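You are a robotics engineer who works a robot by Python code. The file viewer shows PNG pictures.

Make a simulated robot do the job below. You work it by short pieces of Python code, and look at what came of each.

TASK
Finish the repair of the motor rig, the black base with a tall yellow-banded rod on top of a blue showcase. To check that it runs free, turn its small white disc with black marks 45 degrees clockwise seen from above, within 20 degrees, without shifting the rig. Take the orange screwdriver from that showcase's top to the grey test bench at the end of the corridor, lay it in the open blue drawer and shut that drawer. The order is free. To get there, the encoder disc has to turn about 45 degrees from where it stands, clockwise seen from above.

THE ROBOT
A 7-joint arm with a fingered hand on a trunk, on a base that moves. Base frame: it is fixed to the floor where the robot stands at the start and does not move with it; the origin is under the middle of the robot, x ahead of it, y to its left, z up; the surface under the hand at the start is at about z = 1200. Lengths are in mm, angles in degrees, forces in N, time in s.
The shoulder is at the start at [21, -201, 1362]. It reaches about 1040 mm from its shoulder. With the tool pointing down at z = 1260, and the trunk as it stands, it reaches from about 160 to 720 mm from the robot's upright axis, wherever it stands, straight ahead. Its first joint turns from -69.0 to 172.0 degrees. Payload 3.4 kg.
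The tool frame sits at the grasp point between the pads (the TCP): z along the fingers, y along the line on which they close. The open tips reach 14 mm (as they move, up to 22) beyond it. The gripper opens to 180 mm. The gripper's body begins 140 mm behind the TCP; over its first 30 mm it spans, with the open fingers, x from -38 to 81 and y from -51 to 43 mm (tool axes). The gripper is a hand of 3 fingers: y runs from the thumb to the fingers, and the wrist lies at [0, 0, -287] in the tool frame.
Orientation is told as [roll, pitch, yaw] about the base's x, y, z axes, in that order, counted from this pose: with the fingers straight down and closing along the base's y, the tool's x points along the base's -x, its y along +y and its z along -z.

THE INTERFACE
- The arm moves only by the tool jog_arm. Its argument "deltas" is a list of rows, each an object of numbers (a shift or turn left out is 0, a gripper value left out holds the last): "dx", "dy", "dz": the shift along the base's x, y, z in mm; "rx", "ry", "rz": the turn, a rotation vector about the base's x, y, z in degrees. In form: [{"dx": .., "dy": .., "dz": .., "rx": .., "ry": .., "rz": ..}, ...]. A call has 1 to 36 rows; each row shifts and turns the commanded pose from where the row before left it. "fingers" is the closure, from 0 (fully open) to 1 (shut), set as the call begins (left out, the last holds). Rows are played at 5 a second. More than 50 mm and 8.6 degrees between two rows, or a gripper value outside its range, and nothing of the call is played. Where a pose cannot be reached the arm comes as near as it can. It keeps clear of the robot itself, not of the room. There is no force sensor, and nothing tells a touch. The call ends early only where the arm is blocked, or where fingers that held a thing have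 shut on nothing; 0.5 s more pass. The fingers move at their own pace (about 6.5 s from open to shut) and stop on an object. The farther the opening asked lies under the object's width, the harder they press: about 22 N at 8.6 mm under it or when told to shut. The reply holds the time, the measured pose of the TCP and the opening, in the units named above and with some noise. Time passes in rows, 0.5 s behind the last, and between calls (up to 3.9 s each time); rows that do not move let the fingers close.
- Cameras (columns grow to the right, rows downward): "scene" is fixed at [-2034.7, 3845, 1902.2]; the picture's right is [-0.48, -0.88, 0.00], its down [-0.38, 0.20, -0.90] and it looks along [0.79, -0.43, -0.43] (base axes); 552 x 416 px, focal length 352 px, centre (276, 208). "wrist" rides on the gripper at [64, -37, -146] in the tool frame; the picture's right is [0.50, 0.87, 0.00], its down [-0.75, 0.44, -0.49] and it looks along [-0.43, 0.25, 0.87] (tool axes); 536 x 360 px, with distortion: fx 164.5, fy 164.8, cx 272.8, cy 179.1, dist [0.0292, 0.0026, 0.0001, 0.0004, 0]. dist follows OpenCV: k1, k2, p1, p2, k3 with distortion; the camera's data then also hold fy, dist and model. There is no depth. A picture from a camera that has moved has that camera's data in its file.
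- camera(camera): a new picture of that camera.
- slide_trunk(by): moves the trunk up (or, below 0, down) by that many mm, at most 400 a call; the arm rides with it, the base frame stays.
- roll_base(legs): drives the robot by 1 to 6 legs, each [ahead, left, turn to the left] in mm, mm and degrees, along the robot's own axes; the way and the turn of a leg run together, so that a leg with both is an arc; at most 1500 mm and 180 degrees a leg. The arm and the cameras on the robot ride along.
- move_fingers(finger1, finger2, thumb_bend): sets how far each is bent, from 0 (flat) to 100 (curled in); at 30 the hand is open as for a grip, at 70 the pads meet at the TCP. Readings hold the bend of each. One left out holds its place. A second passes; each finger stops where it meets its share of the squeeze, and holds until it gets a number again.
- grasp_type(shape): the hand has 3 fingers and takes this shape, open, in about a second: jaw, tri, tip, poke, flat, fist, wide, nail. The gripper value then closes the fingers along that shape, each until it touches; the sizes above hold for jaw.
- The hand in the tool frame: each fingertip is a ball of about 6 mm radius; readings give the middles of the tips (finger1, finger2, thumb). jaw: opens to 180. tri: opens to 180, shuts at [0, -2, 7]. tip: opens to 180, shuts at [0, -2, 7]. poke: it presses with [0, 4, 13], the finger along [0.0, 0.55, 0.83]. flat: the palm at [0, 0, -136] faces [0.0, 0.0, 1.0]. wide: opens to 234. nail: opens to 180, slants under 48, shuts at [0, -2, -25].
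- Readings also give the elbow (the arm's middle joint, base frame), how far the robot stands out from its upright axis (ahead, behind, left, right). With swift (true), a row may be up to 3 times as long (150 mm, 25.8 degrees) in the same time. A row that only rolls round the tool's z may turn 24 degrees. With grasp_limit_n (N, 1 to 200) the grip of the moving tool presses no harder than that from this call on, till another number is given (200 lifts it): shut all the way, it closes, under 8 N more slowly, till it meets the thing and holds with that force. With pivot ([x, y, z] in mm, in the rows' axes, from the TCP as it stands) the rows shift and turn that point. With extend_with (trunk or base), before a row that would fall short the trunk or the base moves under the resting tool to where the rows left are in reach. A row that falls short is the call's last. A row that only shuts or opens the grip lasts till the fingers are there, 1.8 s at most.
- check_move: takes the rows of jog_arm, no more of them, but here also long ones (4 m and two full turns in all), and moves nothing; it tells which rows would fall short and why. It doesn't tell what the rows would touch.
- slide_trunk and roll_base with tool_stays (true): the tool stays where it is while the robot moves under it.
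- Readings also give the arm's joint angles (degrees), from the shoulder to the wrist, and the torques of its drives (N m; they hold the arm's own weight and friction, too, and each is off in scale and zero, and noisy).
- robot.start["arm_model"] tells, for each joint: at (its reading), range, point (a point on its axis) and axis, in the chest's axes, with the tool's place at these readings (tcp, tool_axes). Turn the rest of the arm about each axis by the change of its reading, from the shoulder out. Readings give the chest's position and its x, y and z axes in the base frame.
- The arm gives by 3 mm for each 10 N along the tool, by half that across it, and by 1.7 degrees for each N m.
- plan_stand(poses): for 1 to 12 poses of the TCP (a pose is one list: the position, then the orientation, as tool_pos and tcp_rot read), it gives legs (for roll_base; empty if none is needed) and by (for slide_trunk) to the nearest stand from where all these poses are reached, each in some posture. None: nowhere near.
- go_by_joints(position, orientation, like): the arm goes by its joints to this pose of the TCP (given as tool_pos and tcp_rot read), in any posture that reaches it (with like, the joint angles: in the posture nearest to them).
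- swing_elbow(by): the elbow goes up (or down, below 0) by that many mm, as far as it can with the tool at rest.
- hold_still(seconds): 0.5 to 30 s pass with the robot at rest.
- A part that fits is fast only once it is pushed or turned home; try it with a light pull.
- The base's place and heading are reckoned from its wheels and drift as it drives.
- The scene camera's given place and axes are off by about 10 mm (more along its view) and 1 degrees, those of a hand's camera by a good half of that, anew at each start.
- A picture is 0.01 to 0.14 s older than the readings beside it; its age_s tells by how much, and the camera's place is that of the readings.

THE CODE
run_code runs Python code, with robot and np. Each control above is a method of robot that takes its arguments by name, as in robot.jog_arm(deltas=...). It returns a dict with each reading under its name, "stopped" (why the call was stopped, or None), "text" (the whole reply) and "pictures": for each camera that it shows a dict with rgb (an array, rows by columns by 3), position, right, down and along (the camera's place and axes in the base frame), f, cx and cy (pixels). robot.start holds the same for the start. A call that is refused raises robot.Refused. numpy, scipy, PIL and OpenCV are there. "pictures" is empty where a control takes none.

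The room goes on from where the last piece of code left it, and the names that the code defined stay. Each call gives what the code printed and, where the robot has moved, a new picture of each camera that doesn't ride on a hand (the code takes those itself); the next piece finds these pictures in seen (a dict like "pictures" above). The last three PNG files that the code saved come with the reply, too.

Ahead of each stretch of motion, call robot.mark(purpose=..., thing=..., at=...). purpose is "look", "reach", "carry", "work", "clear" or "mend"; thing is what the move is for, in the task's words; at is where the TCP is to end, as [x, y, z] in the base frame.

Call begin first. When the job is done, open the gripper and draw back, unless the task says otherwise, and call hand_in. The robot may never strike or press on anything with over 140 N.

Request:
begin()

```text
The code runs in /workdir/runs/start0.
time_s: 0.0
tool_pos: [402.4, 190.6, 1432.6]
tcp_rot: [0.1, 0.0, -0.1]
finger_gap: 179.9
shape: jaw
bend: [30.0, 30.0, 30.0]
fingertips: [[83.3, 48.2, 6.3], [-83.5, 48.2, 7.6], [0.0, -95.7, 7.1]]
joint angles: [127.9, -3.3, -75.4, 78.7, 126.1, -106.3, 2.4]
joint torques: [18.08, 7.05, 5.69, -5.68, -0.83, -0.22, -0.14]
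elbow: [317.1, -149.3, 1602.7]
trunk travel left (down, up): [-467.0, 75.0]
robot x, y, heading: [3.6, 1.9, -0.2]
stands out: [494.0, 256.0, 247.0, 265.0]
chest position: [5.4, -0.3, 1361.8]
chest axes: [[1.0, 0.0, -0.0055], [0.0, 1.0, 0.0011], [0.0055, -0.0011, 1.0]]
at 0 s; pictures: scene
```

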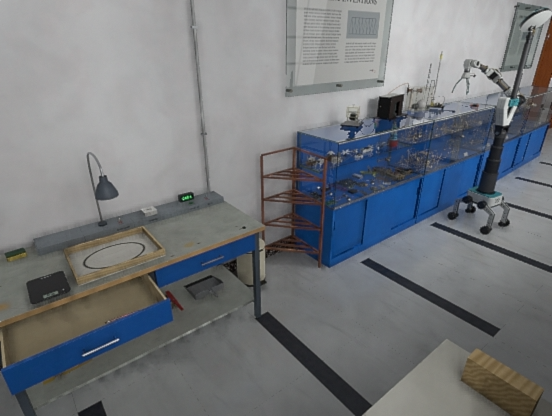

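```python
from PIL import Image
import cv2, json
print(robot.start.keys())
print(robot.start['text'])
print(robot.start['arm_model'])
s=robot.camera(camera='scene'); w=robot.camera(camera='wrist')
print(w['text'])
for k,v in w['pictures']['wrist'].items():
    if k!='rgb': print(k,v)
for k,v in s['pictures']['scene'].items():
    if k!='rgb': print(k,v)
S0=s['pictures']['scene']; W0=w['pictures']['wrist']
def save(p,name,sc=2,box=None):
    im=Image.fromarray(np.asarray(p['rgb'] if isinstance(p,dict) else p).astype(np.uint8))
    if box: im=im.crop(box)
    im=im.resize((int(im.width*sc),int(im.height*sc)),Image.BICUBIC); im.save(name)
save(S0,'s.png',3); save(W0,'w.png',3); save(S0,'s2.png',7,(370,20,552,160))
```

```text
dict_keys(['stopped', 'text', 'time_s', 'tool_pos', 'tcp_rot', 'finger_gap', 'shape', 'bend', 'fingertips', 'joint angles', 'joint torques', 'elbow', 'trunk travel left (down, up)', 'robot x, y, heading', 'stands out', 'chest position', 'chest axes', 'pictures', 'arm_model'])
time_s: 0.0
tool_pos: [402.4, 190.6, 1432.6]
tcp_rot: [0.1, 0.0, -0.1]
finger_gap: 179.9
shape: jaw
bend: [30.0, 30.0, 30.0]
fingertips: [[83.3, 48.2, 6.3], [-83.5, 48.2, 7.6], [0.0, -95.7, 7.1]]
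joint angles: [127.9, -3.3, -75.4, 78.7, 126.1, -106.3, 2.4]
joint torques: [18.08, 7.05, 5.69, -5.68, -0.83, -0.22, -0.14]
elbow: [317.1, -149.3, 1602.7]
trunk travel left (down, up): [-467.0, 75.0]
robot x, y, heading: [3.6, 1.9, -0.2]
stands out: [494.0, 256.0, 247.0, 265.0]
chest position: [5.4, -0.3, 1361.8]
chest axes: [[1.0, 0.0, -0.0055], [0.0, 1.0, 0.0011], [0.0055, -0.0011, 1.0]]
{'at': [127.91, -3.3, -75.39, 78.67, 126.06, -106.34, 2.38], 'range': [[-66.0, 170.0], [-23.0, 147.0], [-147.0, 147.0], [2.0, 144.0], [-164.0, 164.0], [-115.0, 115.0], [-172.0, 172.0]], 'point': [[16.5, -124.6, 0.7], [16.5, -199.5, 0.8], [107.3, -192.8, 71.8], [312.7, -146.1, 242.8], [334.0, -41.3, 293.1], [390.4, 192.9, 361.5], [390.8, 192.9, 306.5]], 'axis': [[0.0, -1.0, 0.0011], [0.6164, -0.0008, -0.7875], [0.7861, 0.0583, 0.6153], [-0.585, -0.251, 0.7712], [-0.041, 0.9588, 0.281], [0.9992, 0.0404, 0.0078], [0.0079, -0.0001, -1.0]], 'slides': [False, False, False, False, False, False, False], 'tcp': [392.7, 192.9, 74.3], 'tool_axes': [[-1.0, 0.0011, -0.0079], [0.0011, 1.0, -0.0001], [0.0079, -0.0001, -1.0]]}
taken
position [ 337.7  153.7 1580.1]
right [-0.4994  0.8664  0.0015]
down [0.7538 0.4337 0.4937]
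along [ 0.4271  0.2476 -0.8696]
f 164.5
cx 272.8
cy 179.1
fy 164.8
dist [0.0292 0.0026 0.0001 0.0004 0.    ]
model radial
age_s 0.023
position [-2034.7  3845.   1902.2]
right [-0.4789 -0.8779  0.    ]
down [-0.3758  0.205  -0.9038]
along [ 0.7934 -0.4328 -0.428 ]
f 352.5
cx 276.0
cy 208.0
age_s 0.024
at 0 s; pictures: s.png, w.png, s2.png
```

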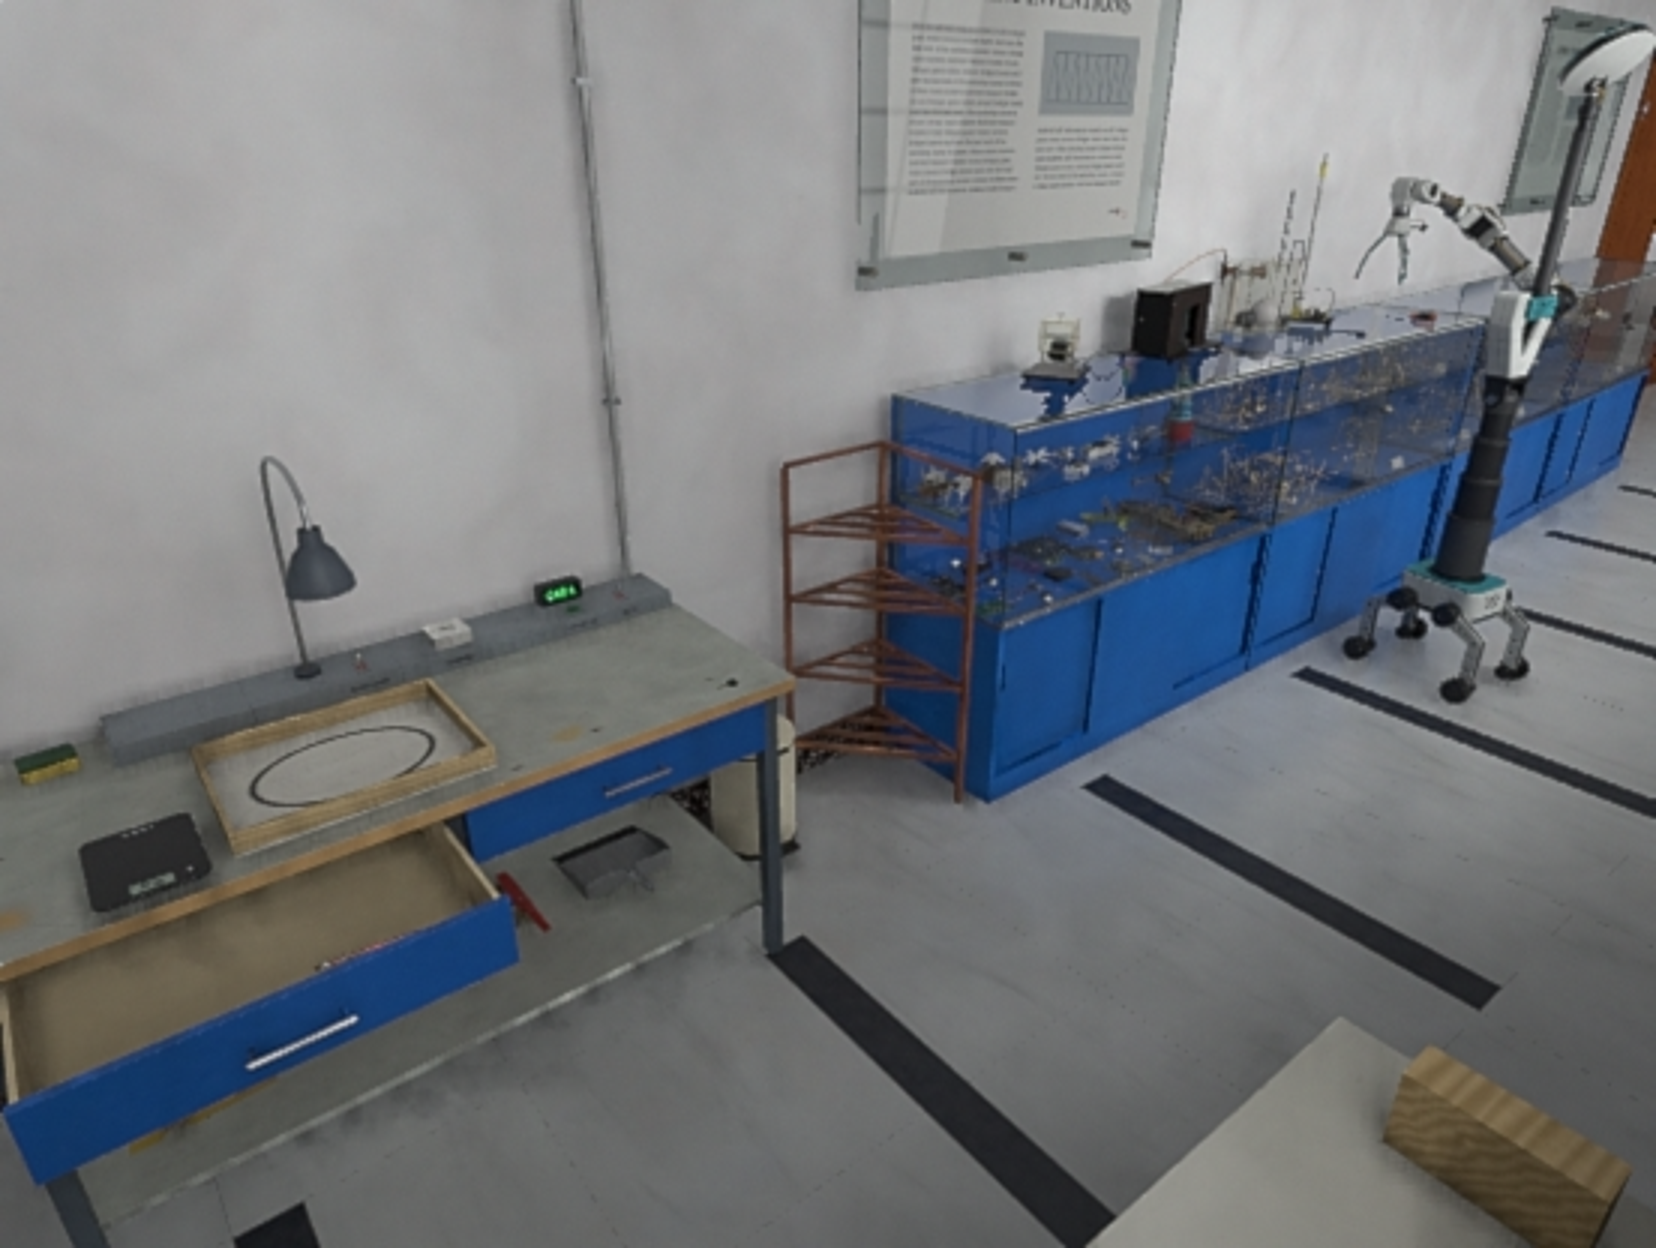

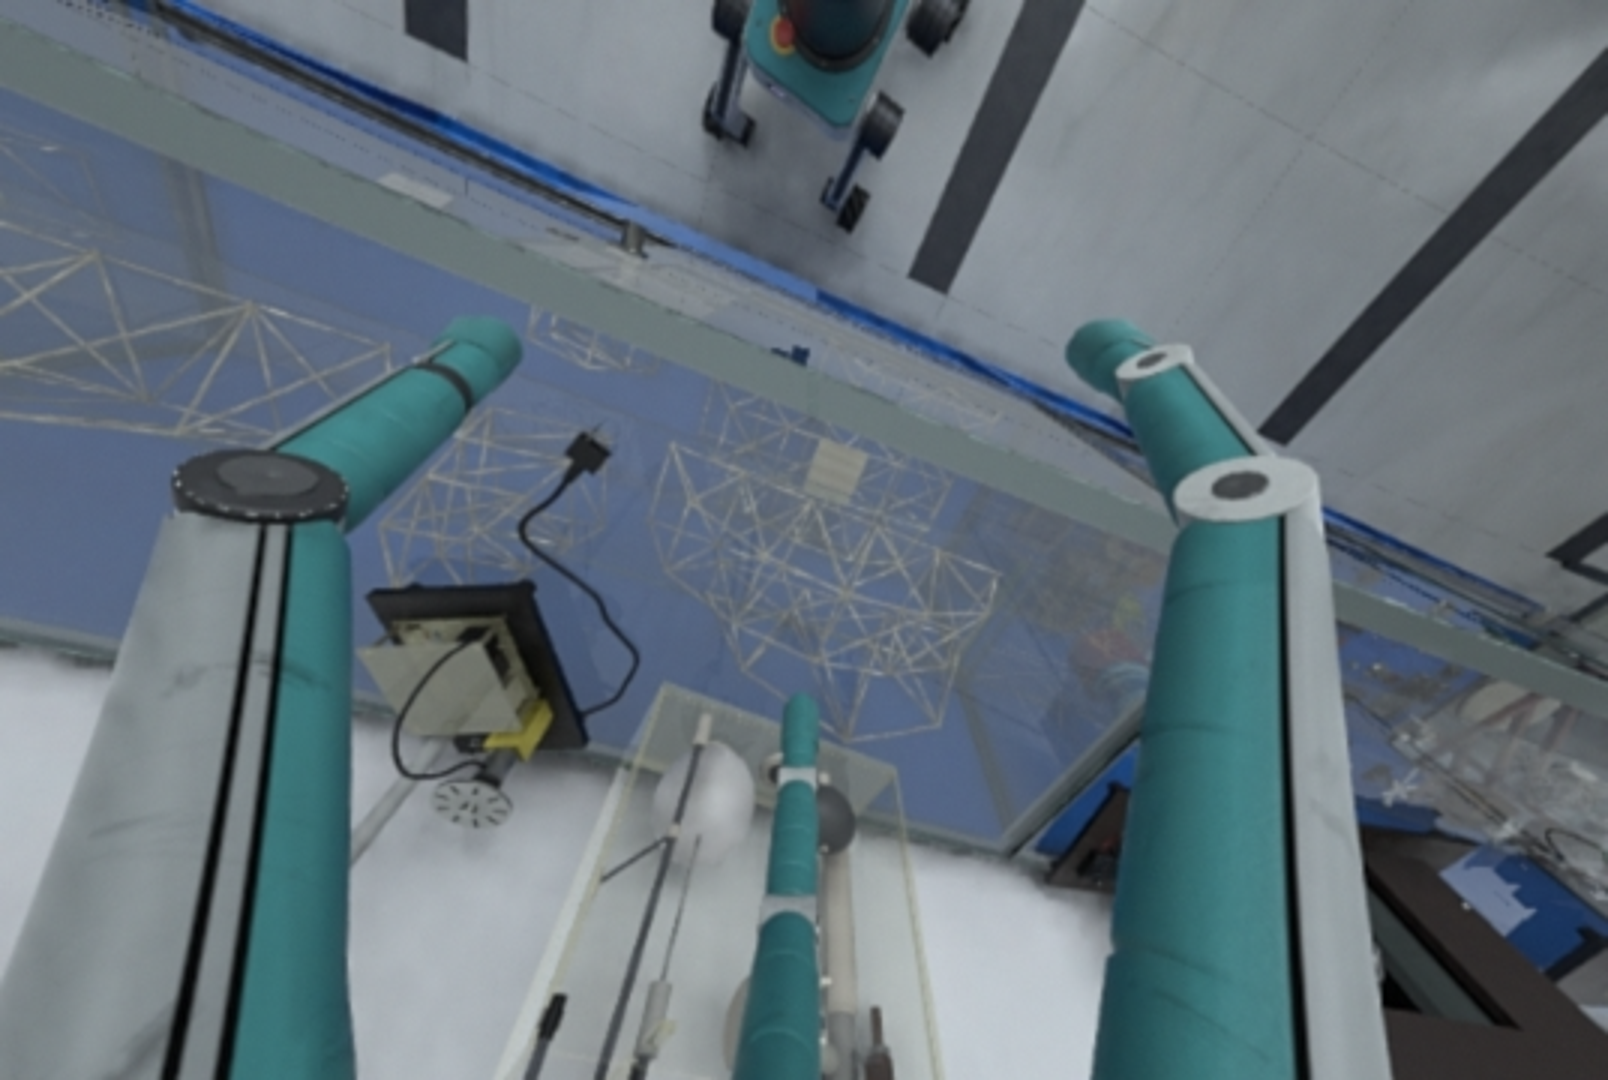

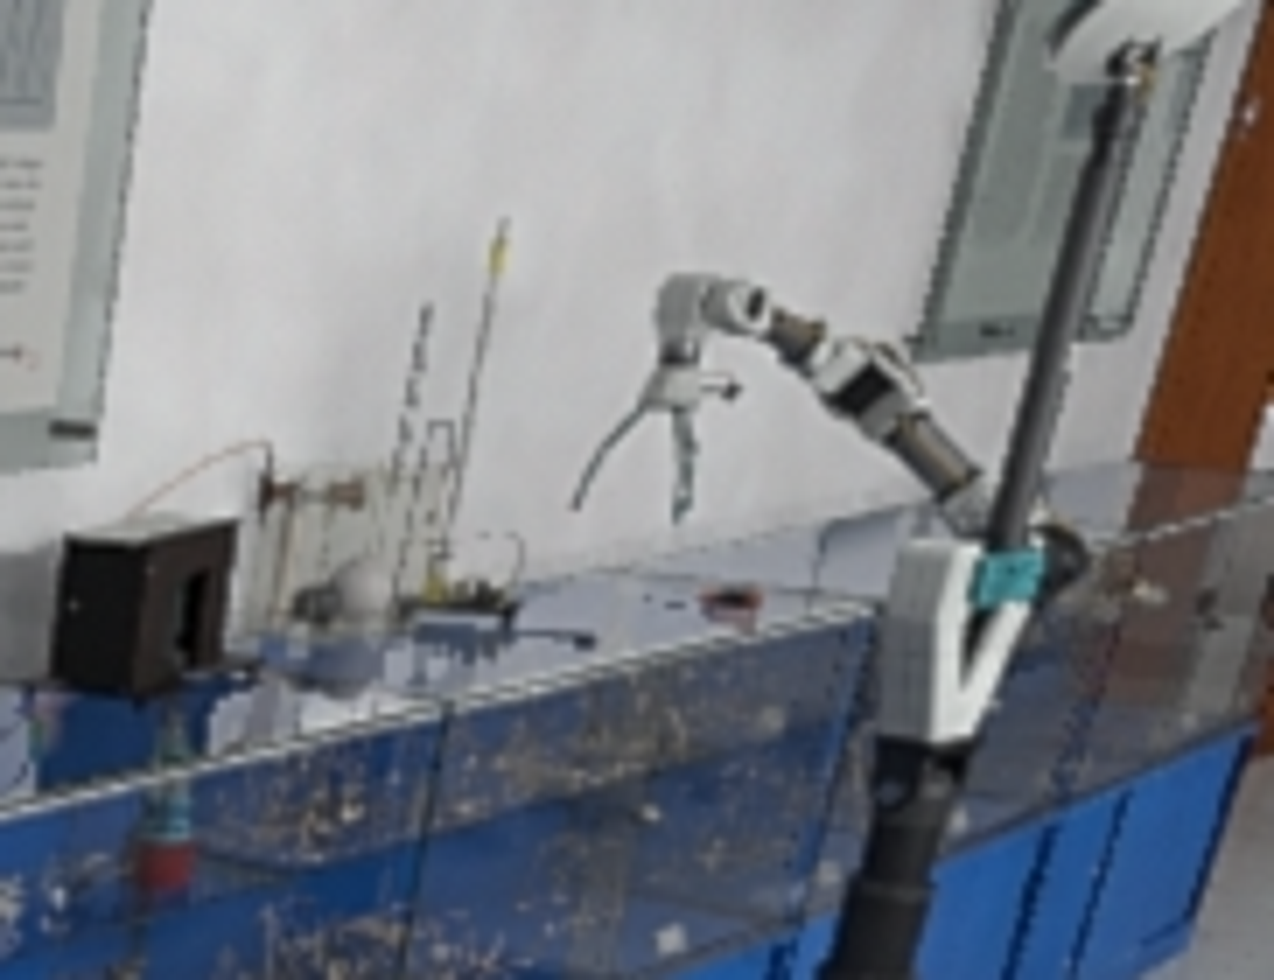

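```python
from scipy.spatial.transform import Rotation as Rot
def K(p): return np.array([[p['f'],0,p['cx']],[0,p.get('fy',p['f']),p['cy']],[0,0,1.]])
def D(p): return np.array(p.get('dist',np.zeros(5)),float)
def RC(p): return np.array([p['right'],p['down'],p['along']],float)
def ray(p,u,v):
    x=cv2.undistortPoints(np.array([[[u,v]]],float),K(p),D(p))[0,0]
    d=RC(p).T@np.array([x[0],x[1],1]); return np.array(p['position'],float),d/np.linalg.norm(d)
def onz(p,u,v,z):
    o,d=ray(p,u,v); return o+d*(z-o[2])/d[2]
def proj(p,P):
    P=np.atleast_2d(np.array(P,float)); c=(P-np.array(p['position']))@RC(p).T
    x=c[:,0]/c[:,2]; y=c[:,1]/c[:,2]; k=D(p); r2=x*x+y*y; s=1+k[0]*r2+k[1]*r2**2+k[4]*r2**3
    xd=x*s+2*k[2]*x*y+k[3]*(r2+2*x*x); yd=y*s+k[2]*(r2+2*y*y)+2*k[3]*x*y
    uv=np.stack([p['f']*xd+p['cx'],p.get('fy',p['f'])*yd+p['cy']],1); uv[c[:,2]<=0]=-1e4
    return uv
def tri(obs):
    A=np.zeros((3,3));b=np.zeros(3);rs=[]
    for p,u,v in obs:
        o,d=ray(p,u,v);M=np.eye(3)-np.outer(d,d);A+=M;b+=M@o;rs.append((o,M))
    X=np.linalg.solve(A,b); return X,[round(float(np.linalg.norm(M@(X-o))),1) for o,M in rs]
def ortho(p,z,x0,x1,y0,y1,res=1.0,grid=100,name=None):
    xs=np.arange(x1,x0,-res); ys=np.arange(y1,y0,-res)
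    X,Y=np.meshgrid(xs,ys,indexing='ij'); uv=proj(p,np.stack([X.ravel(),Y.ravel(),np.full(X.size,z)],1)).astype(np.float32)
    im=cv2.remap(np.asarray(p['rgb']).astype(np.uint8),uv[:,0].reshape(X.shape),uv[:,1].reshape(X.shape),cv2.INTER_CUBIC)
    if grid:
        im=np.ascontiguousarray(im)
        for x in np.arange(np.ceil(x0/grid)*grid,x1,grid):
            r=int((x1-x)/res); cv2.putText(im,'x%d'%x,(2,r),0,0.45,(255,255,0),1)
            for y in np.arange(np.ceil(y0/grid)*grid,y1,grid):
                cv2.drawMarker(im,(int((y1-y)/res),r),(255,255,0),cv2.MARKER_CROSS,7,1)
        for y in np.arange(np.ceil(y0/grid)*grid,y1,grid):
            cv2.putText(im,'y%d'%y,(int((y1-y)/res),12),0,0.45,(255,255,0),1)
    if name: Image.fromarray(im).save(name)
    return im
def shot(cam,n=6):
    ps=[robot.camera(camera=cam)['pictures'][cam] for i in range(n)]
    p=dict(ps[-1]); p['rgb']=np.mean([np.asarray(q['rgb'],float) for q in ps],0).round().astype(np.uint8)
    for k in ['position','right','down','along']: p[k]=np.mean([q[k] for q in ps],0)
    return p
np.set_printoptions(precision=1,suppress=True)
S0=shot('scene',8); W0=shot('wrist',8)
ortho(W0,1200,100,900,-600,700,1.0,name='o.png')
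save(W0,'w.png',10,(110,180,220,290))
print('scr?',onz(S0,370+730/7,20+600/7,1215), onz(S0,370+650/7,20+599/7,1205),onz(S0,370+675/7,20+603/7,1205))
print('plug',tri([(S0,370+584/7,20+637/7),(W0,588/3,452/3)]))
save(S0,'s2.png',16,(420,80,500,125))
```

```text
scr? [ 590.1 -243.6 1215. ] [ 700.3 -192.7 1205. ] [ 653.4 -193.  1205. ]
plug (array([ 593.6,   67.1, 1168.3]), [28.1, 28.1])
at 0 s; pictures: o.png, w.png, s2.png
```

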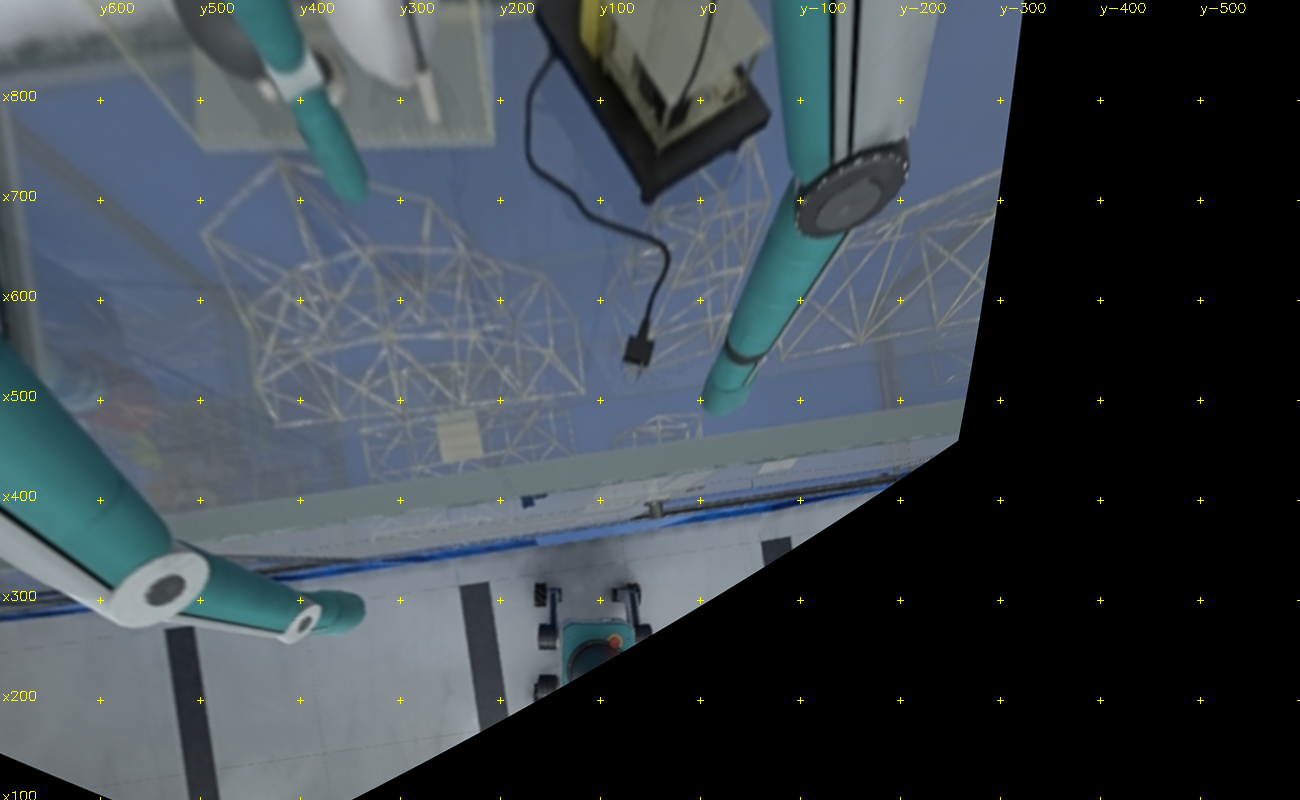

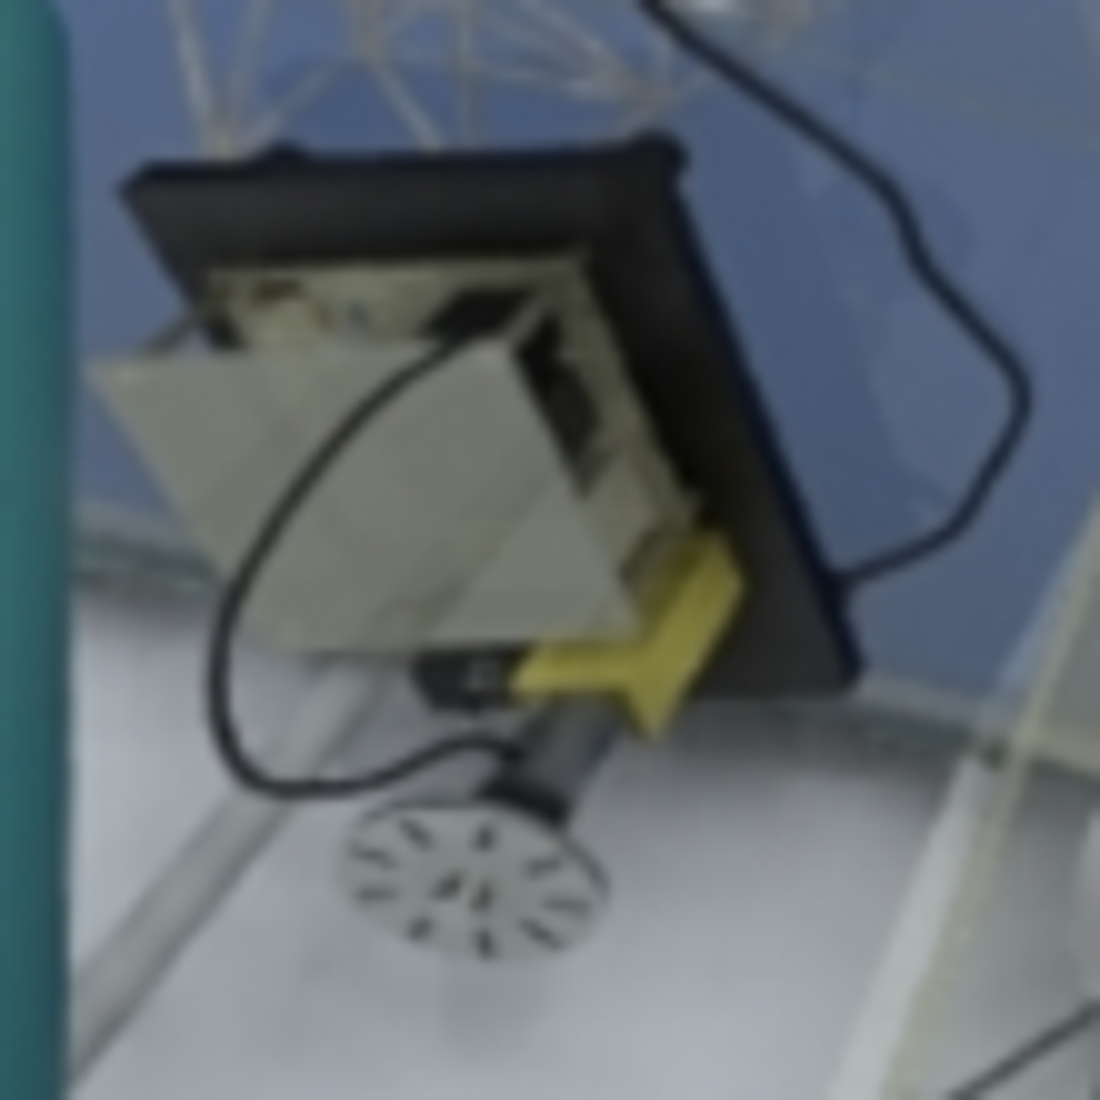

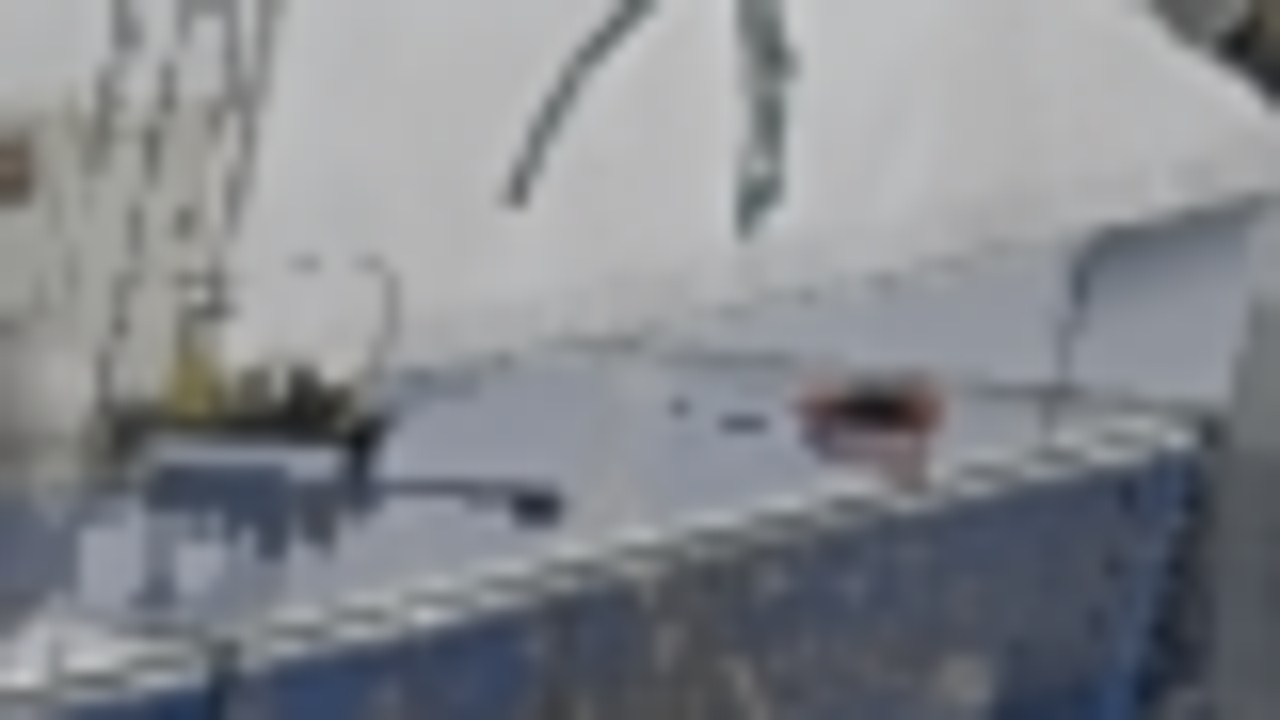

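```python
plug=onz(W0,588/3-.5,452/3-.5,1210); print(plug)
pts=np.array([[486,239,1425],[319,239,1426],plug]); px=np.array([[451.6,92],[466.25,94],[420+538/16-.5,80+503/16-.5]])
print(proj(S0,pts),px)
from scipy.optimize import least_squares
def rotcam(p,rv,dt=(0,0,0)):
    q=dict(p); R=Rot.from_rotvec(np.radians(rv)).as_matrix()
    for k in ['right','down','along']: q[k]=R@np.array(p[k])
    q['position']=np.array(p['position'])+np.array(dt)
    return q
r=least_squares(lambda x:np.r_[(proj(rotcam(S0,x),pts)-px).ravel()/0.5,x/0.7],np.zeros(3)); print(r.x.round(2).tolist(),r.fun)
S0c=rotcam(S0,r.x); srot=r.x
print('scr handle',onz(S0c,420+870/16-.5,80+405/16-.5,1215),onz(S0c,420+800/16-.5,80+405/16-.5,1215),onz(S0c,420+940/16-.5,80+405/16-.5,1215), onz(S0c,420+680/16-.5,80+405/16-.5,1210))
print('disc',tri([(S0c,420+200/16-.5,80+280/16-.5),(W0,110+47.2-.5,180+88-.5)]))
for z in [1280,1300,1320,1340,1360,1380]: print(z,onz(W0,110+47.2-.5,180+88-.5,z), np.linalg.norm(onz(W0,110+33.8-.5,180+86-.5,z)-onz(W0,110+61-.5,180+89-.5,z)))
print('rod top',[onz(S0c,370+503/7,20+220/7,z) for z in (1650,1700,1750)])
ortho(S0c,0,-1600,1200,-600,4200,4,500,name='o.png')
```

```text
[ 542.3   63.8 1210. ]
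[[459.4  90.5]
 [473.9  92.2]
 [460.8 108.9]] [[451.6  92. ]
 [466.2  94. ]
 [453.1 110.9]]
[-0.34, -0.02, -0.89] [ 0.4  0.6 -0.5  0.1  0.3 -0.7 -0.5 -0.  -1.3]
scr handle [ 671.2 -507.9 1215. ] [ 696.8 -458.9 1215. ] [ 645.5 -556.9 1215. ] [ 760.8 -405.9 1210. ]
disc (array([ 825.2,  102.7, 1326.2]), [1.5, 1.5])
1280 [ 910.2   93.4 1280. ] 73.21353949296764
1300 [ 872.    97.4 1300. ] 68.33426328550573
1320 [ 833.9  101.4 1320. ] 63.454987078043665
1340 [ 795.7  105.4 1340. ] 58.57571087058168
1360 [ 757.5  109.4 1360. ] 53.69643466311965
1380 [ 719.4  113.5 1380. ] 48.817158455657626
rod top [array([ 6755.3, -7725.5,  1650. ]), array([ 5012.7, -5431.6,  1700. ]), array([ 3270. , -3137.7,  1750. ])]
at 0 s; pictures: o.png
```

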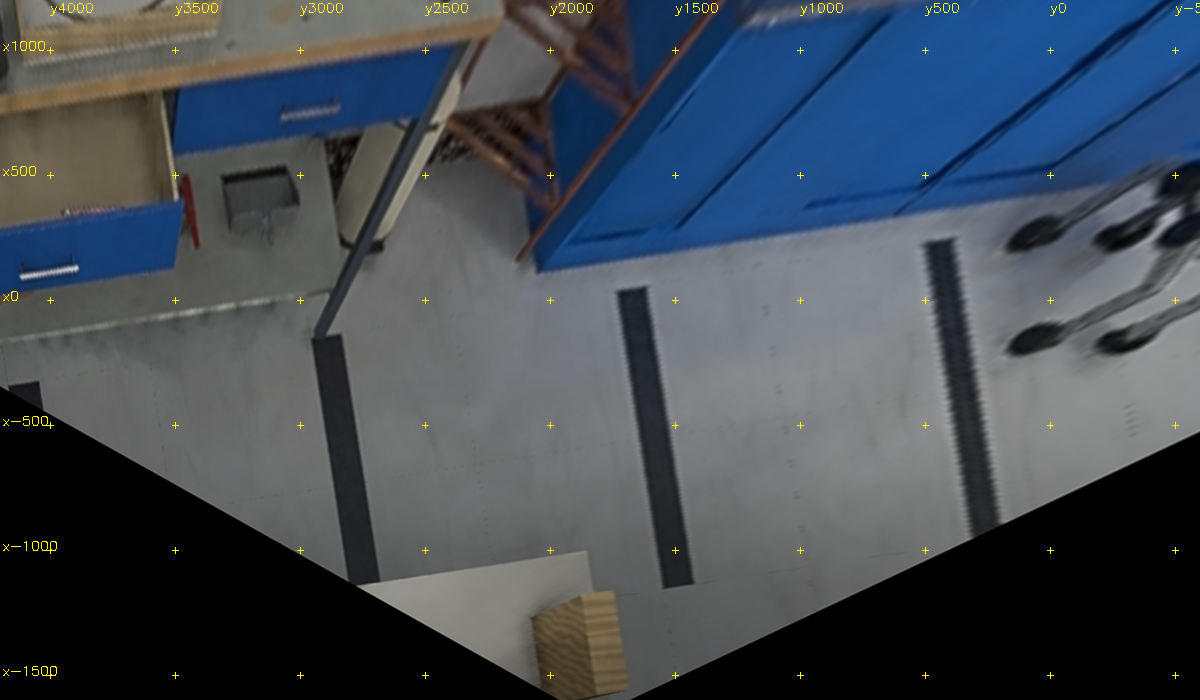

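```python
def vline(obs):
    A=np.zeros((2,2));b=np.zeros(2)
    for p,u,v in obs:
        o,d=ray(p,u,v); d=d[:2]/np.linalg.norm(d[:2]); M=np.eye(2)-np.outer(d,d); A+=M;b+=M@o[:2]
    return np.linalg.solve(A,b)
print('rod',vline([(S0c,370+497/7-.5,20+255/7-.5),(W0,110+10-.5,180+100-.5)]),vline([(S0c,420+235/16-.5,80+220/16-.5),(W0,110+34-.5,180+69-.5)]))
def zat(p,u,v,xy):
    o,d=ray(p,u,v); t=np.dot(np.array(xy)-o[:2],d[:2])/np.dot(d[:2],d[:2]); return o+t*d
print(zat(S0c,370+503/7,20+220/7,(840,30)))
print('rod2',vline([(S0c,370+425/7-.5,20+320/7-.5),(W0,610/3,1050/3)]),vline([(S0c,370+425/7-.5,20+320/7-.5),(W0,540/3,1050/3)]))
# bench
leg=onz(S0c,773/3,952/3,0);print('leg',leg)
print('top corner',zat(S0c,793/3,680/3,leg[:2]+[-30,-40]))
for z in (800,850,900):
    print(z,[onz(S0c,u/3,v/3,z) for u,v in [(793,680),(0,968),(670,603)]])
ortho(W0,1326,600,1000,-150,450,0.5,50,name='o.png')
save(S0,'s2.png',6,(0,200,280,416))
for pose in ([825,103,1335,0,0,0],[825,103,1335,0,0,-45],[825,103,1420,0,0,0],[670,-500,1215,0,0,0]):
    print(robot.plan_stand(poses=[pose])['text'])
```

```text
rod [859.5  44.2] [850.5  44. ]
[ 854.9   41.3 1819.3]
rod2 [802.3 263.8] [832.8 225.4]
leg [-157.5 2932.8    0. ]
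top corner [-191.5 2885.2  788.7]
800 [array([-210.3, 2894.9,  800. ]), array([-433.5, 4303.1,  800. ]), array([ 309.9, 2976. ,  800. ])]
850 [array([-293., 2938.,  850.]), array([-506.1, 4282.3,  850. ]), array([ 203.5, 3015.4,  850. ])]
900 [array([-375.8, 2981.1,  900. ]), array([-578.8, 4261.5,  900. ]), array([  97.1, 3054.8,  900. ])]
legs: [[75.0, 150.0, 0.0], [0.0, 0.0, 60.0]]
by: 0.0
legs: [[75.0, 150.0, 0.0], [0.0, 0.0, 60.0]]
by: 0.0
legs: [[150.0, 0.0, 0.0], [0.0, 0.0, 90.0]]
by: 0.0
legs: [[150.0, -75.0, 0.0]]
by: 0.0
at 0 s; pictures: scene, o.png, s2.png
```

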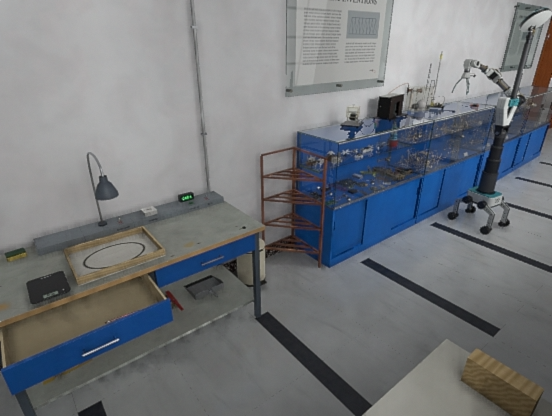

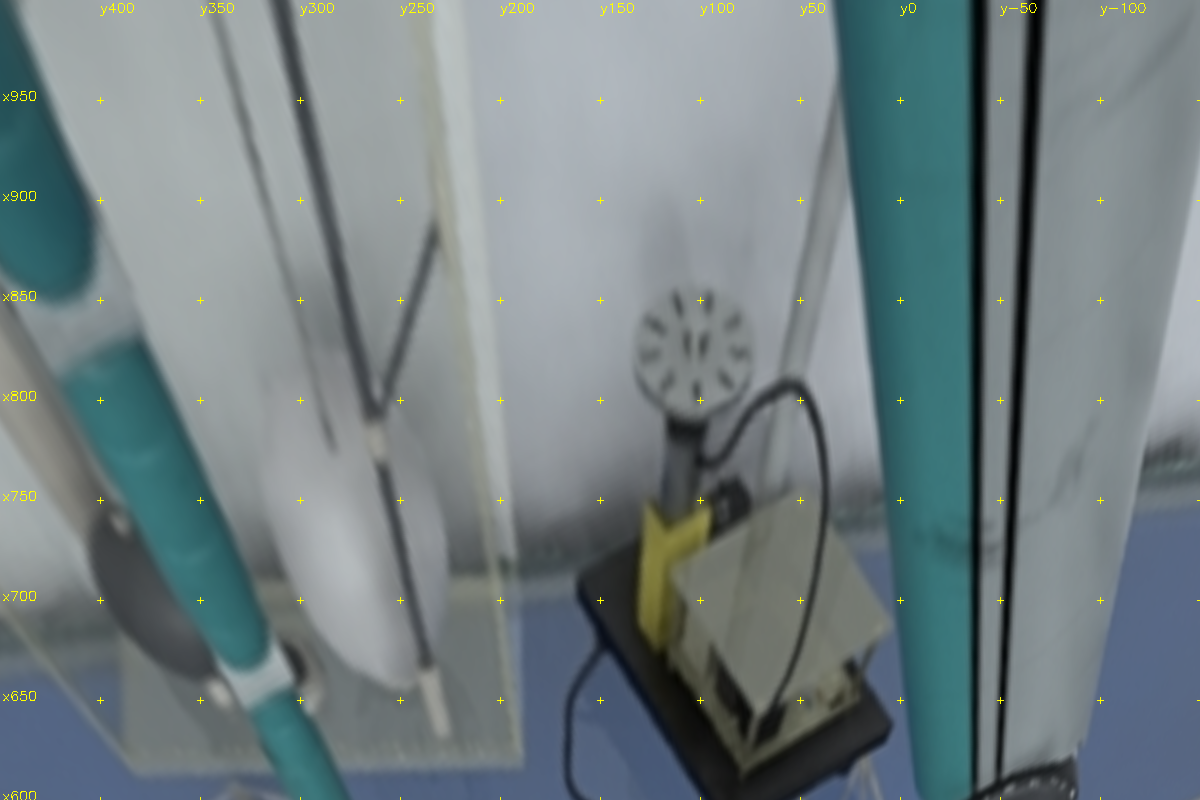

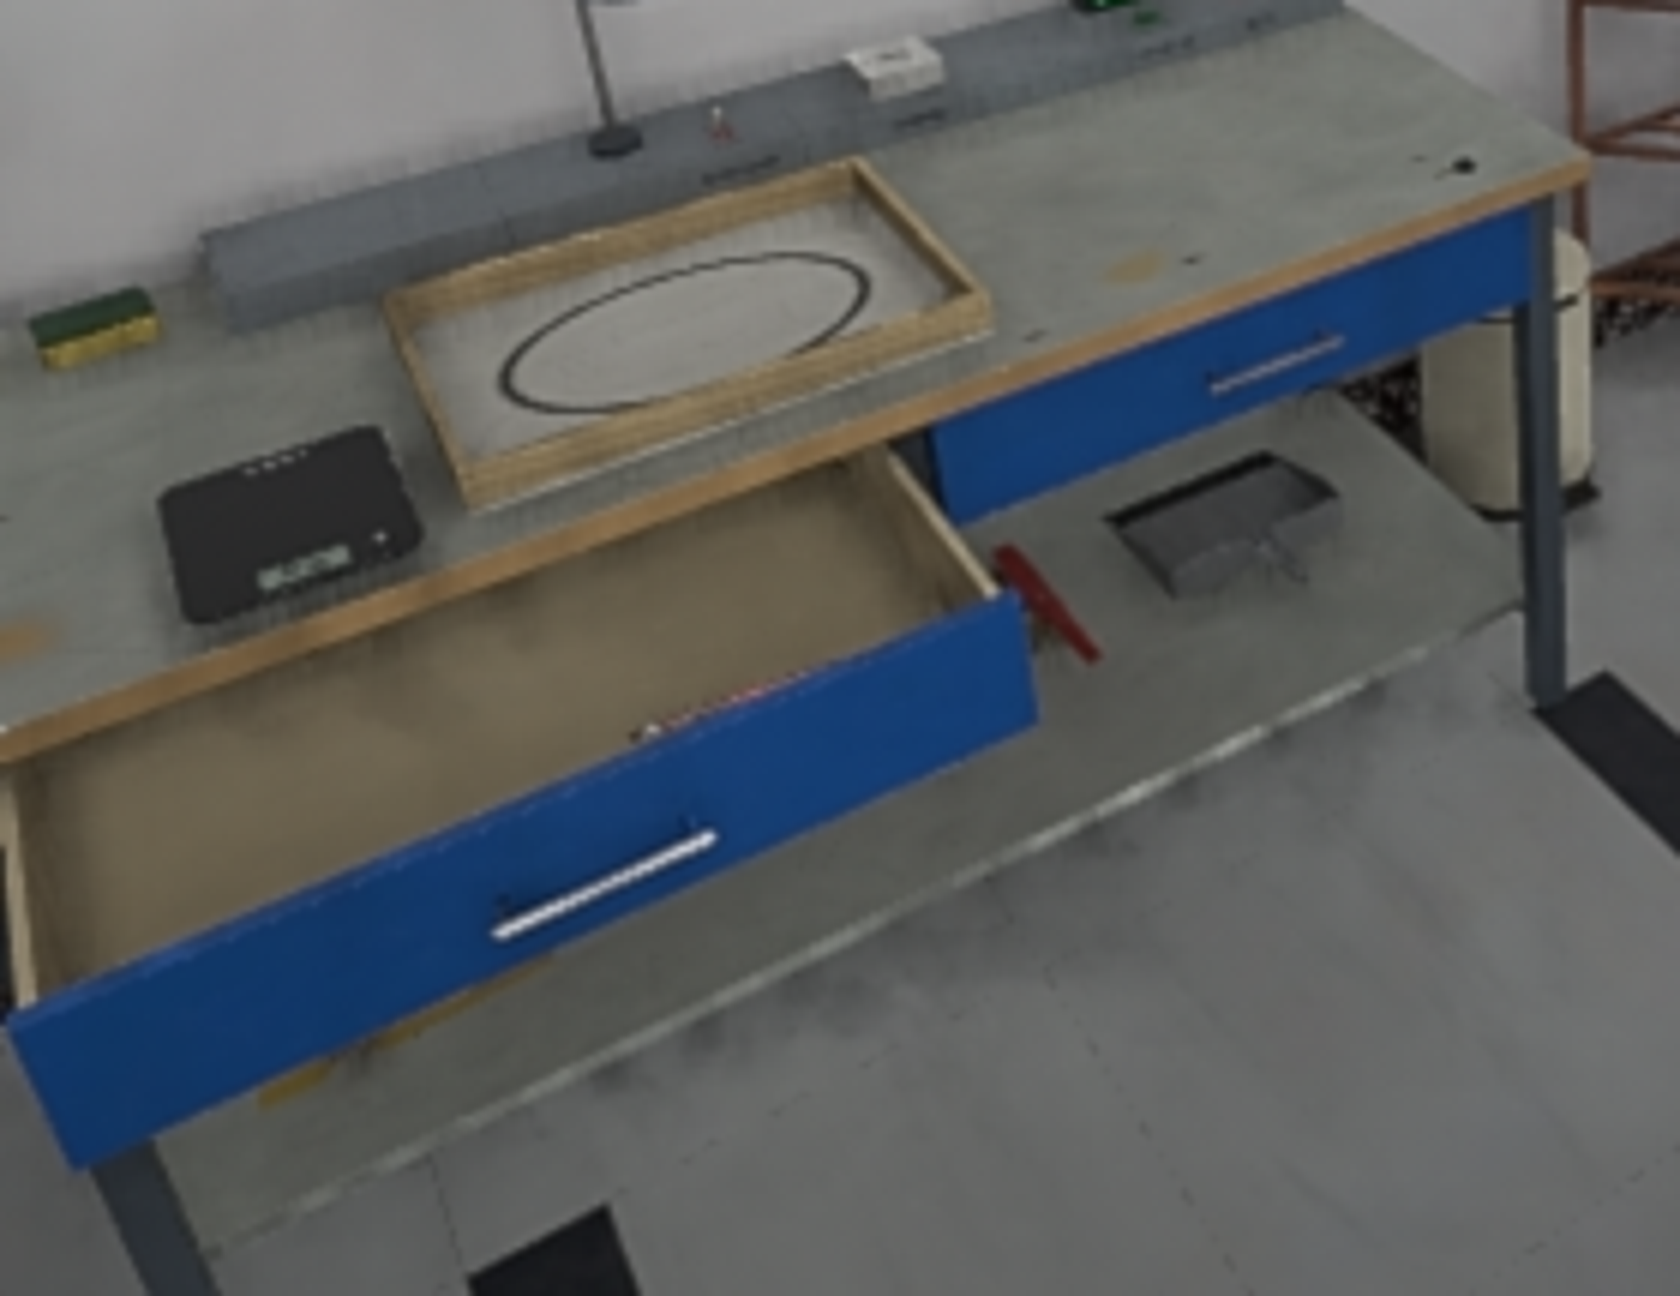

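```python
AM=robot.start['arm_model']; q0=np.array(AM['at']); QR=np.array(AM['range']); PT=np.array(AM['point']); AX=np.array(AM['axis']); AX/=np.linalg.norm(AX,axis=1)[:,None]
R0=np.diag([-1.,1,-1])
def Rtool(rpy): return Rot.from_euler('xyz',rpy,degrees=True).as_matrix()@R0
def rpy(R): return Rot.from_matrix(R@R0.T).as_euler('xyz',degrees=True)
def Rv(v): return Rot.from_rotvec(np.radians(v)).as_matrix()
def fk(q):
    R=np.eye(3);t=np.zeros(3);P=[]
    for i in range(7):
        P.append(R@PT[i]+t)
        Ri=Rv(AX[i]*(q[i]-q0[i])); ti=PT[i]-Ri@PT[i]
        t=R@ti+t; R=R@Ri
    return R@np.array(AM['tcp'])+t, R@np.array(AM['tool_axes']).T, np.array(P)
def ik(pos,R,base,qi,cz=1362):
    Rb=Rv([0,0,base[2]]); c=np.array([base[0],base[1],cz])
    p=Rb.T@(np.array(pos)-c); Rt=Rb.T@R
    def f(q):
        a,b,_=fk(q); return np.r_[a-p,np.degrees(Rot.from_matrix(b@Rt.T).as_rotvec())*5,(q-qi)*0.02]
    r=least_squares(f,np.clip(qi,QR[:,0]+.1,QR[:,1]-.1),bounds=(QR[:,0],QR[:,1]))
    return r.x,round(float(np.linalg.norm(r.fun[:6])),1),(Rb@fk(r.x)[2][3]+c)
print(np.linalg.norm(PT[3]-PT[1]),np.linalg.norm(PT[5]-PT[3]))
for base in [(90,60,8.3),(80,120,8.3),(100,100,8.3)]:
  for cz in (1362,1430):
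    print(base,cz)
    for tilt in (12,20):
      for a in (22.5,-22.5):
        R=Rv([0,0,a-15])@Rv([0,-tilt,0])@Rv([0,0,-18])
        print(tilt,a,*ik([825,103,1326],R,base,q0,cz), ik(np.array([825,103,1326])-R[:,2]*60,R,base,q0,cz)[1])
    print('scr',*ik([670,-500,1215],Rtool([0,0,0]),base,q0,cz))
```

```text
386.19943034655034 367.4887481270685
(90, 60, 8.3) 1362
12 22.5 [  64.6  -13.6   82.2   20.2   98.4 -115.    77.1] 72.0 [ 469.8  -26.  1203.8] 99.0
12 -22.5 [  65.3  -10.9   82.5   20.3   90.5 -114.1   31.3] 54.3 [ 476.5  -43.2 1207.3] 78.1
20 22.5 [  62.4  -12.4   63.4   20.7  115.7 -115.    76.3] 98.9 [ 469.3  -31.3 1199.2] 130.2
20 -22.5 [  65.    -8.3   71.    20.2   96.1 -115.    30. ] 68.5 [ 481.8  -59.1 1210.5] 95.0
scr [ 111.6   74.1  -97.1   77.6   92.9 -104.8  -78.2] 0.0 [ 314.  -474.  1409.9]
(90, 60, 8.3) 1430
12 22.5 [  58.3  -13.    72.9   20.3  106.9 -115.    76.8] 94.5 [ 454.   -31.7 1239. ] 124.4
12 -22.5 [  59.8  -10.4   77.5   20.2   94.9 -115.    30.5] 76.4 [ 462.1  -48.6 1244.3] 103.3
20 22.5 [  56.4  -11.5   55.    21.3  123.1 -115.    75.6] 121.6 [ 453.4  -37.3 1235. ] 155.3
20 -22.5 [  59.    -7.3   61.8   20.2  104.2 -115.    28.3] 90.2 [ 467.1  -65.7 1246. ] 119.4
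scr [106.1  76.5 -99.7  80.9  92.8 -96.6 -77.4] 0.0 [ 304.3 -481.  1459.7]
(80, 120, 8.3) 1362
12 22.5 [  64.2   -9.6   80.7   20.2  102.9 -115.    82. ] 67.5 [ 465.8    7.8 1200.7] 94.8
12 -22.5 [  65.3   -6.7   83.7   20.2   92.2 -115.    36.2] 51.9 [ 472.1  -10.9 1205.8] 76.4
20 22.5 [  62.    -8.7   62.8   21.   120.1 -115.    81.3] 94.9 [ 464.3    4.4 1196. ] 126.5
20 -22.5 [  64.1   -3.9   66.7   20.2  103.4 -115.    34.7] 68.1 [ 475.   -27.5 1206.3] 95.5
scr [ 112.3   70.1 -100.1   62.2   91.5 -103.3  -90.1] 0.0 [ 324.8 -400.8 1419.3]
(80, 120, 8.3) 1430
12 22.5 [  58.    -9.1   71.9   20.5  111.4 -115.    81.7] 90.3 [ 449.2    3.4 1235.8] 120.4
12 -22.5 [  59.1   -6.2   74.4   20.2  101.  -115.    35.2] 74.3 [ 456.   -15.8 1240.5] 101.9
20 22.5 [  56.    -8.    55.2   21.7  127.3 -115.    80.7] 118.0 [ 447.4   -0.2 1231.6] 151.8
20 -22.5 [  58.    -3.1   58.1   20.5  111.3 -115.    33. ] 90.2 [ 459.3  -32.9 1241.8] 120.3
scr [ 106.    72.9 -101.2   66.3   92.7  -95.8  -88.7] 0.0 [ 314.5 -409.9 1464.9]
(100, 100, 8.3) 1362
12 22.5 [  62.5  -11.    71.9   20.4  110.5 -115.    79.9] 58.1 [ 480.7   -2.5 1195.5] 85.7
12 -22.5 [  63.8   -8.2   75.6   20.2   99.3 -115.    34.2] 41.4 [ 487.8  -21.1 1200.7] 66.2
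20 22.5 [  60.5   -9.7   54.5   21.6  126.8 -115.    78.9] 85.6 [ 479.5   -6.8 1190.9] 117.3
20 -22.5 [  62.8   -5.    59.2   20.4  109.8 -115.    32.6] 57.0 [ 491.6  -38.4 1201.8] 84.4
scr [ 112.3   74.9  -97.7   72.6   91.4 -105.1  -84.2] 0.0 [ 319.  -436.8 1409.1]
(100, 100, 8.3) 1430
12 22.5 [  56.3  -10.3   63.1   20.9  118.7 -115.    79.4] 81.4 [ 463.5   -7.6 1230.4] 111.8
12 -22.5 [  57.5   -7.4   66.2   20.3  108.1 -115.    33.1] 64.4 [ 471.2  -26.8 1235.3] 92.1
20 22.5 [  54.4   -8.9   47.1   22.5  133.4 -115.    78.2] 109.1 [ 462.   -12.3 1226.1] 143.2
20 -22.5 [  56.7   -4.    50.6   20.8  117.6 -115.    30.8] 79.5 [ 475.4  -44.6 1237.1] 109.7
scr [ 106.4   77.5 -100.    76.2   92.   -96.9  -83.2] 0.0 [ 308.3 -444.  1458.4]
at 0 s; pictures: none, as the robot has not moved
```

```python
for base in [(90,60,8.3),(80,120,8.3),(100,100,8.3)]:
  for cz in (1362,1430):
    print(base,cz)
    for tilt in (12,20):
      for a in (22.5,-22.5):
        R=Rv([0,0,a-15])@Rv([0,-tilt,0])@Rv([0,0,-18])@R0
        print(tilt,a,*ik([825,103,1326],R,base,q0,cz), ik(np.array([825,103,1326])-R[:,2]*60,R,base,q0,cz)[1])
    print('scr',*ik([670,-500,1215],Rtool([0,0,0]),base,q0,cz))
print([onz(W0,u/3,v/3,65) for u,v in [(848,232),(740,145),(858,188)]])
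print([onz(W0,u/3,v/3,1200) for u,v in [(0,25),(800,370),(1600,672)]])
print([onz(W0,u/3,v/3,1200) for u,v in [(50,648),(600,755),(1000,850)]])
```

```text
(90, 60, 8.3) 1362
12 22.5 [113.3  11.9 -95.1  57.7 100.8 -93.8 -25.6] 0.0 [ 491.1 -131.7 1512.6] 0.0
12 -22.5 [ 113.8    1.3 -100.8   42.6  101.6 -100.    12.9] 0.0 [ 482.9  -61.3 1513.7] 0.8
20 22.5 [114.2  18.7 -96.1  73.3  95.2 -86.9 -17. ] 0.0 [ 487.9 -177.6 1514.2] 0.0
20 -22.5 [ 115.9    4.4 -104.2   55.4   97.9  -96.7   20.7] 0.0 [ 481.8  -83.  1524.9] 0.0
scr [ 111.6   74.1  -97.1   77.6   92.9 -104.8  -78.2] 0.0 [ 314.  -474.  1409.9]
(90, 60, 8.3) 1430
12 22.5 [109.1  15.7 -97.3  66.4  98.5 -88.  -21.1] 0.0 [ 501.3 -155.5 1551.9] 0.0
12 -22.5 [ 110.3    6.5 -102.9   54.7  100.5  -93.9   19.6] 0.0 [ 497.2  -94.9 1559. ] 0.0
20 22.5 [109.8  21.4 -98.5  79.9  91.3 -81.8 -12.8] 0.0 [ 496.9 -194.1 1552.3] 0.0
20 -22.5 [ 111.9    7.9 -105.9   64.    95.4  -91.8   26.5] 0.0 [ 495.1 -104.7 1567.4] 0.0
scr [106.1  76.5 -99.7  80.9  92.8 -96.6 -77.4] 0.0 [ 304.3 -481.  1459.7]
(80, 120, 8.3) 1362
12 22.5 [113.3  18.5 -95.1  61.3 100.1 -94.  -28.6] 0.0 [ 480.  -116.2 1509.5] 0.0
12 -22.5 [ 114.5    9.6 -101.3   50.1  101.   -99.2   12. ] 0.0 [ 478.6  -56.5 1517.3] 0.0
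20 22.5 [114.   25.3 -95.7  76.1  94.4 -87.2 -20.7] 0.0 [ 472.6 -161.  1507.7] 0.0
20 -22.5 [ 116.3   12.3 -104.1   61.8   96.4  -96.1   19.3] 0.0 [ 475.1  -76.  1526. ] 0.0
scr [ 112.3   70.1 -100.1   62.2   91.5 -103.3  -90.1] 0.0 [ 324.8 -400.8 1419.3]
(80, 120, 8.3) 1430
12 22.5 [109.   22.2 -97.2  69.5  97.7 -88.3 -24.4] 0.0 [ 487.4 -139.2 1548.2] 0.0
12 -22.5 [ 110.7   14.  -103.    60.2   99.3  -93.5   17.6] 0.0 [ 489.   -85.  1559.7] 0.0
20 22.5 [109.5  28.  -98.   82.5  90.6 -82.  -16.7] 0.0 [ 479.3 -177.6 1545.8] 0.0
20 -22.5 [ 112.1   15.5 -105.7   69.6   93.5  -91.4   24.6] 0.0 [ 486.1  -95.9 1566.4] 0.0
scr [ 106.    72.9 -101.2   66.3   92.7  -95.8  -88.7] 0.0 [ 314.5 -409.9 1464.9]
(100, 100, 8.3) 1362
12 22.5 [113.8  19.1 -94.5  66.5 100.5 -94.  -23.8] 0.0 [ 498.3 -140.1 1512.4] 0.0
12 -22.5 [ 115.5   10.5 -100.9   56.2  102.1  -99.2   17.1] 0.0 [ 496.1  -83.3 1523.6] 0.0
20 22.5 [114.4  25.1 -95.2  80.1  94.5 -87.7 -16.5] 0.0 [ 491.7 -179.9 1510.5] 0.0
20 -22.5 [ 117.1   12.2 -103.6   66.1   97.3  -96.7   23.5] 0.0 [ 492.5  -95.9 1531.5] 0.0
scr [ 112.3   74.9  -97.7   72.6   91.4 -105.1  -84.2] 0.0 [ 319.  -436.8 1409.1]
(100, 100, 8.3) 1430
12 22.5 [109.5  22.4 -96.8  74.1  97.8 -88.3 -20. ] 0.0 [ 506.2 -160.5 1551.1] 0.0
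12 -22.5 [ 111.6   14.3 -102.7   65.1  100.1  -93.5   22.2] 0.0 [ 507.  -107.3 1565.1] 0.0
20 22.5 [109.8  27.6 -97.6  86.3  90.4 -82.6 -12.6] 0.0 [ 499.1 -195.2 1548.4] 0.0
20 -22.5 [ 112.9   15.1 -105.2   73.3   94.1  -92.    28.6] 0.0 [ 504.4 -113.5 1571.4] 0.0
scr [ 106.4   77.5 -100.    76.2   92.   -96.9  -83.2] 0.0 [ 308.3 -444.  1458.4]
[array([256.5, 197.7,  65. ]), array([ 238.8, -118.5,   65. ]), array([166.5, 171.2,  65. ])]
[array([ 471.8, -259.5, 1200. ]), array([ 407.9,  179. , 1200. ]), array([ 278.6,  986.9, 1200. ])]
[array([ 984.7, -300.7, 1200. ]), array([ 902.6,  186.8, 1200. ]), array([ 821.8,  716. , 1200. ])]
at 0 s; pictures: none, as the robot has not moved
```

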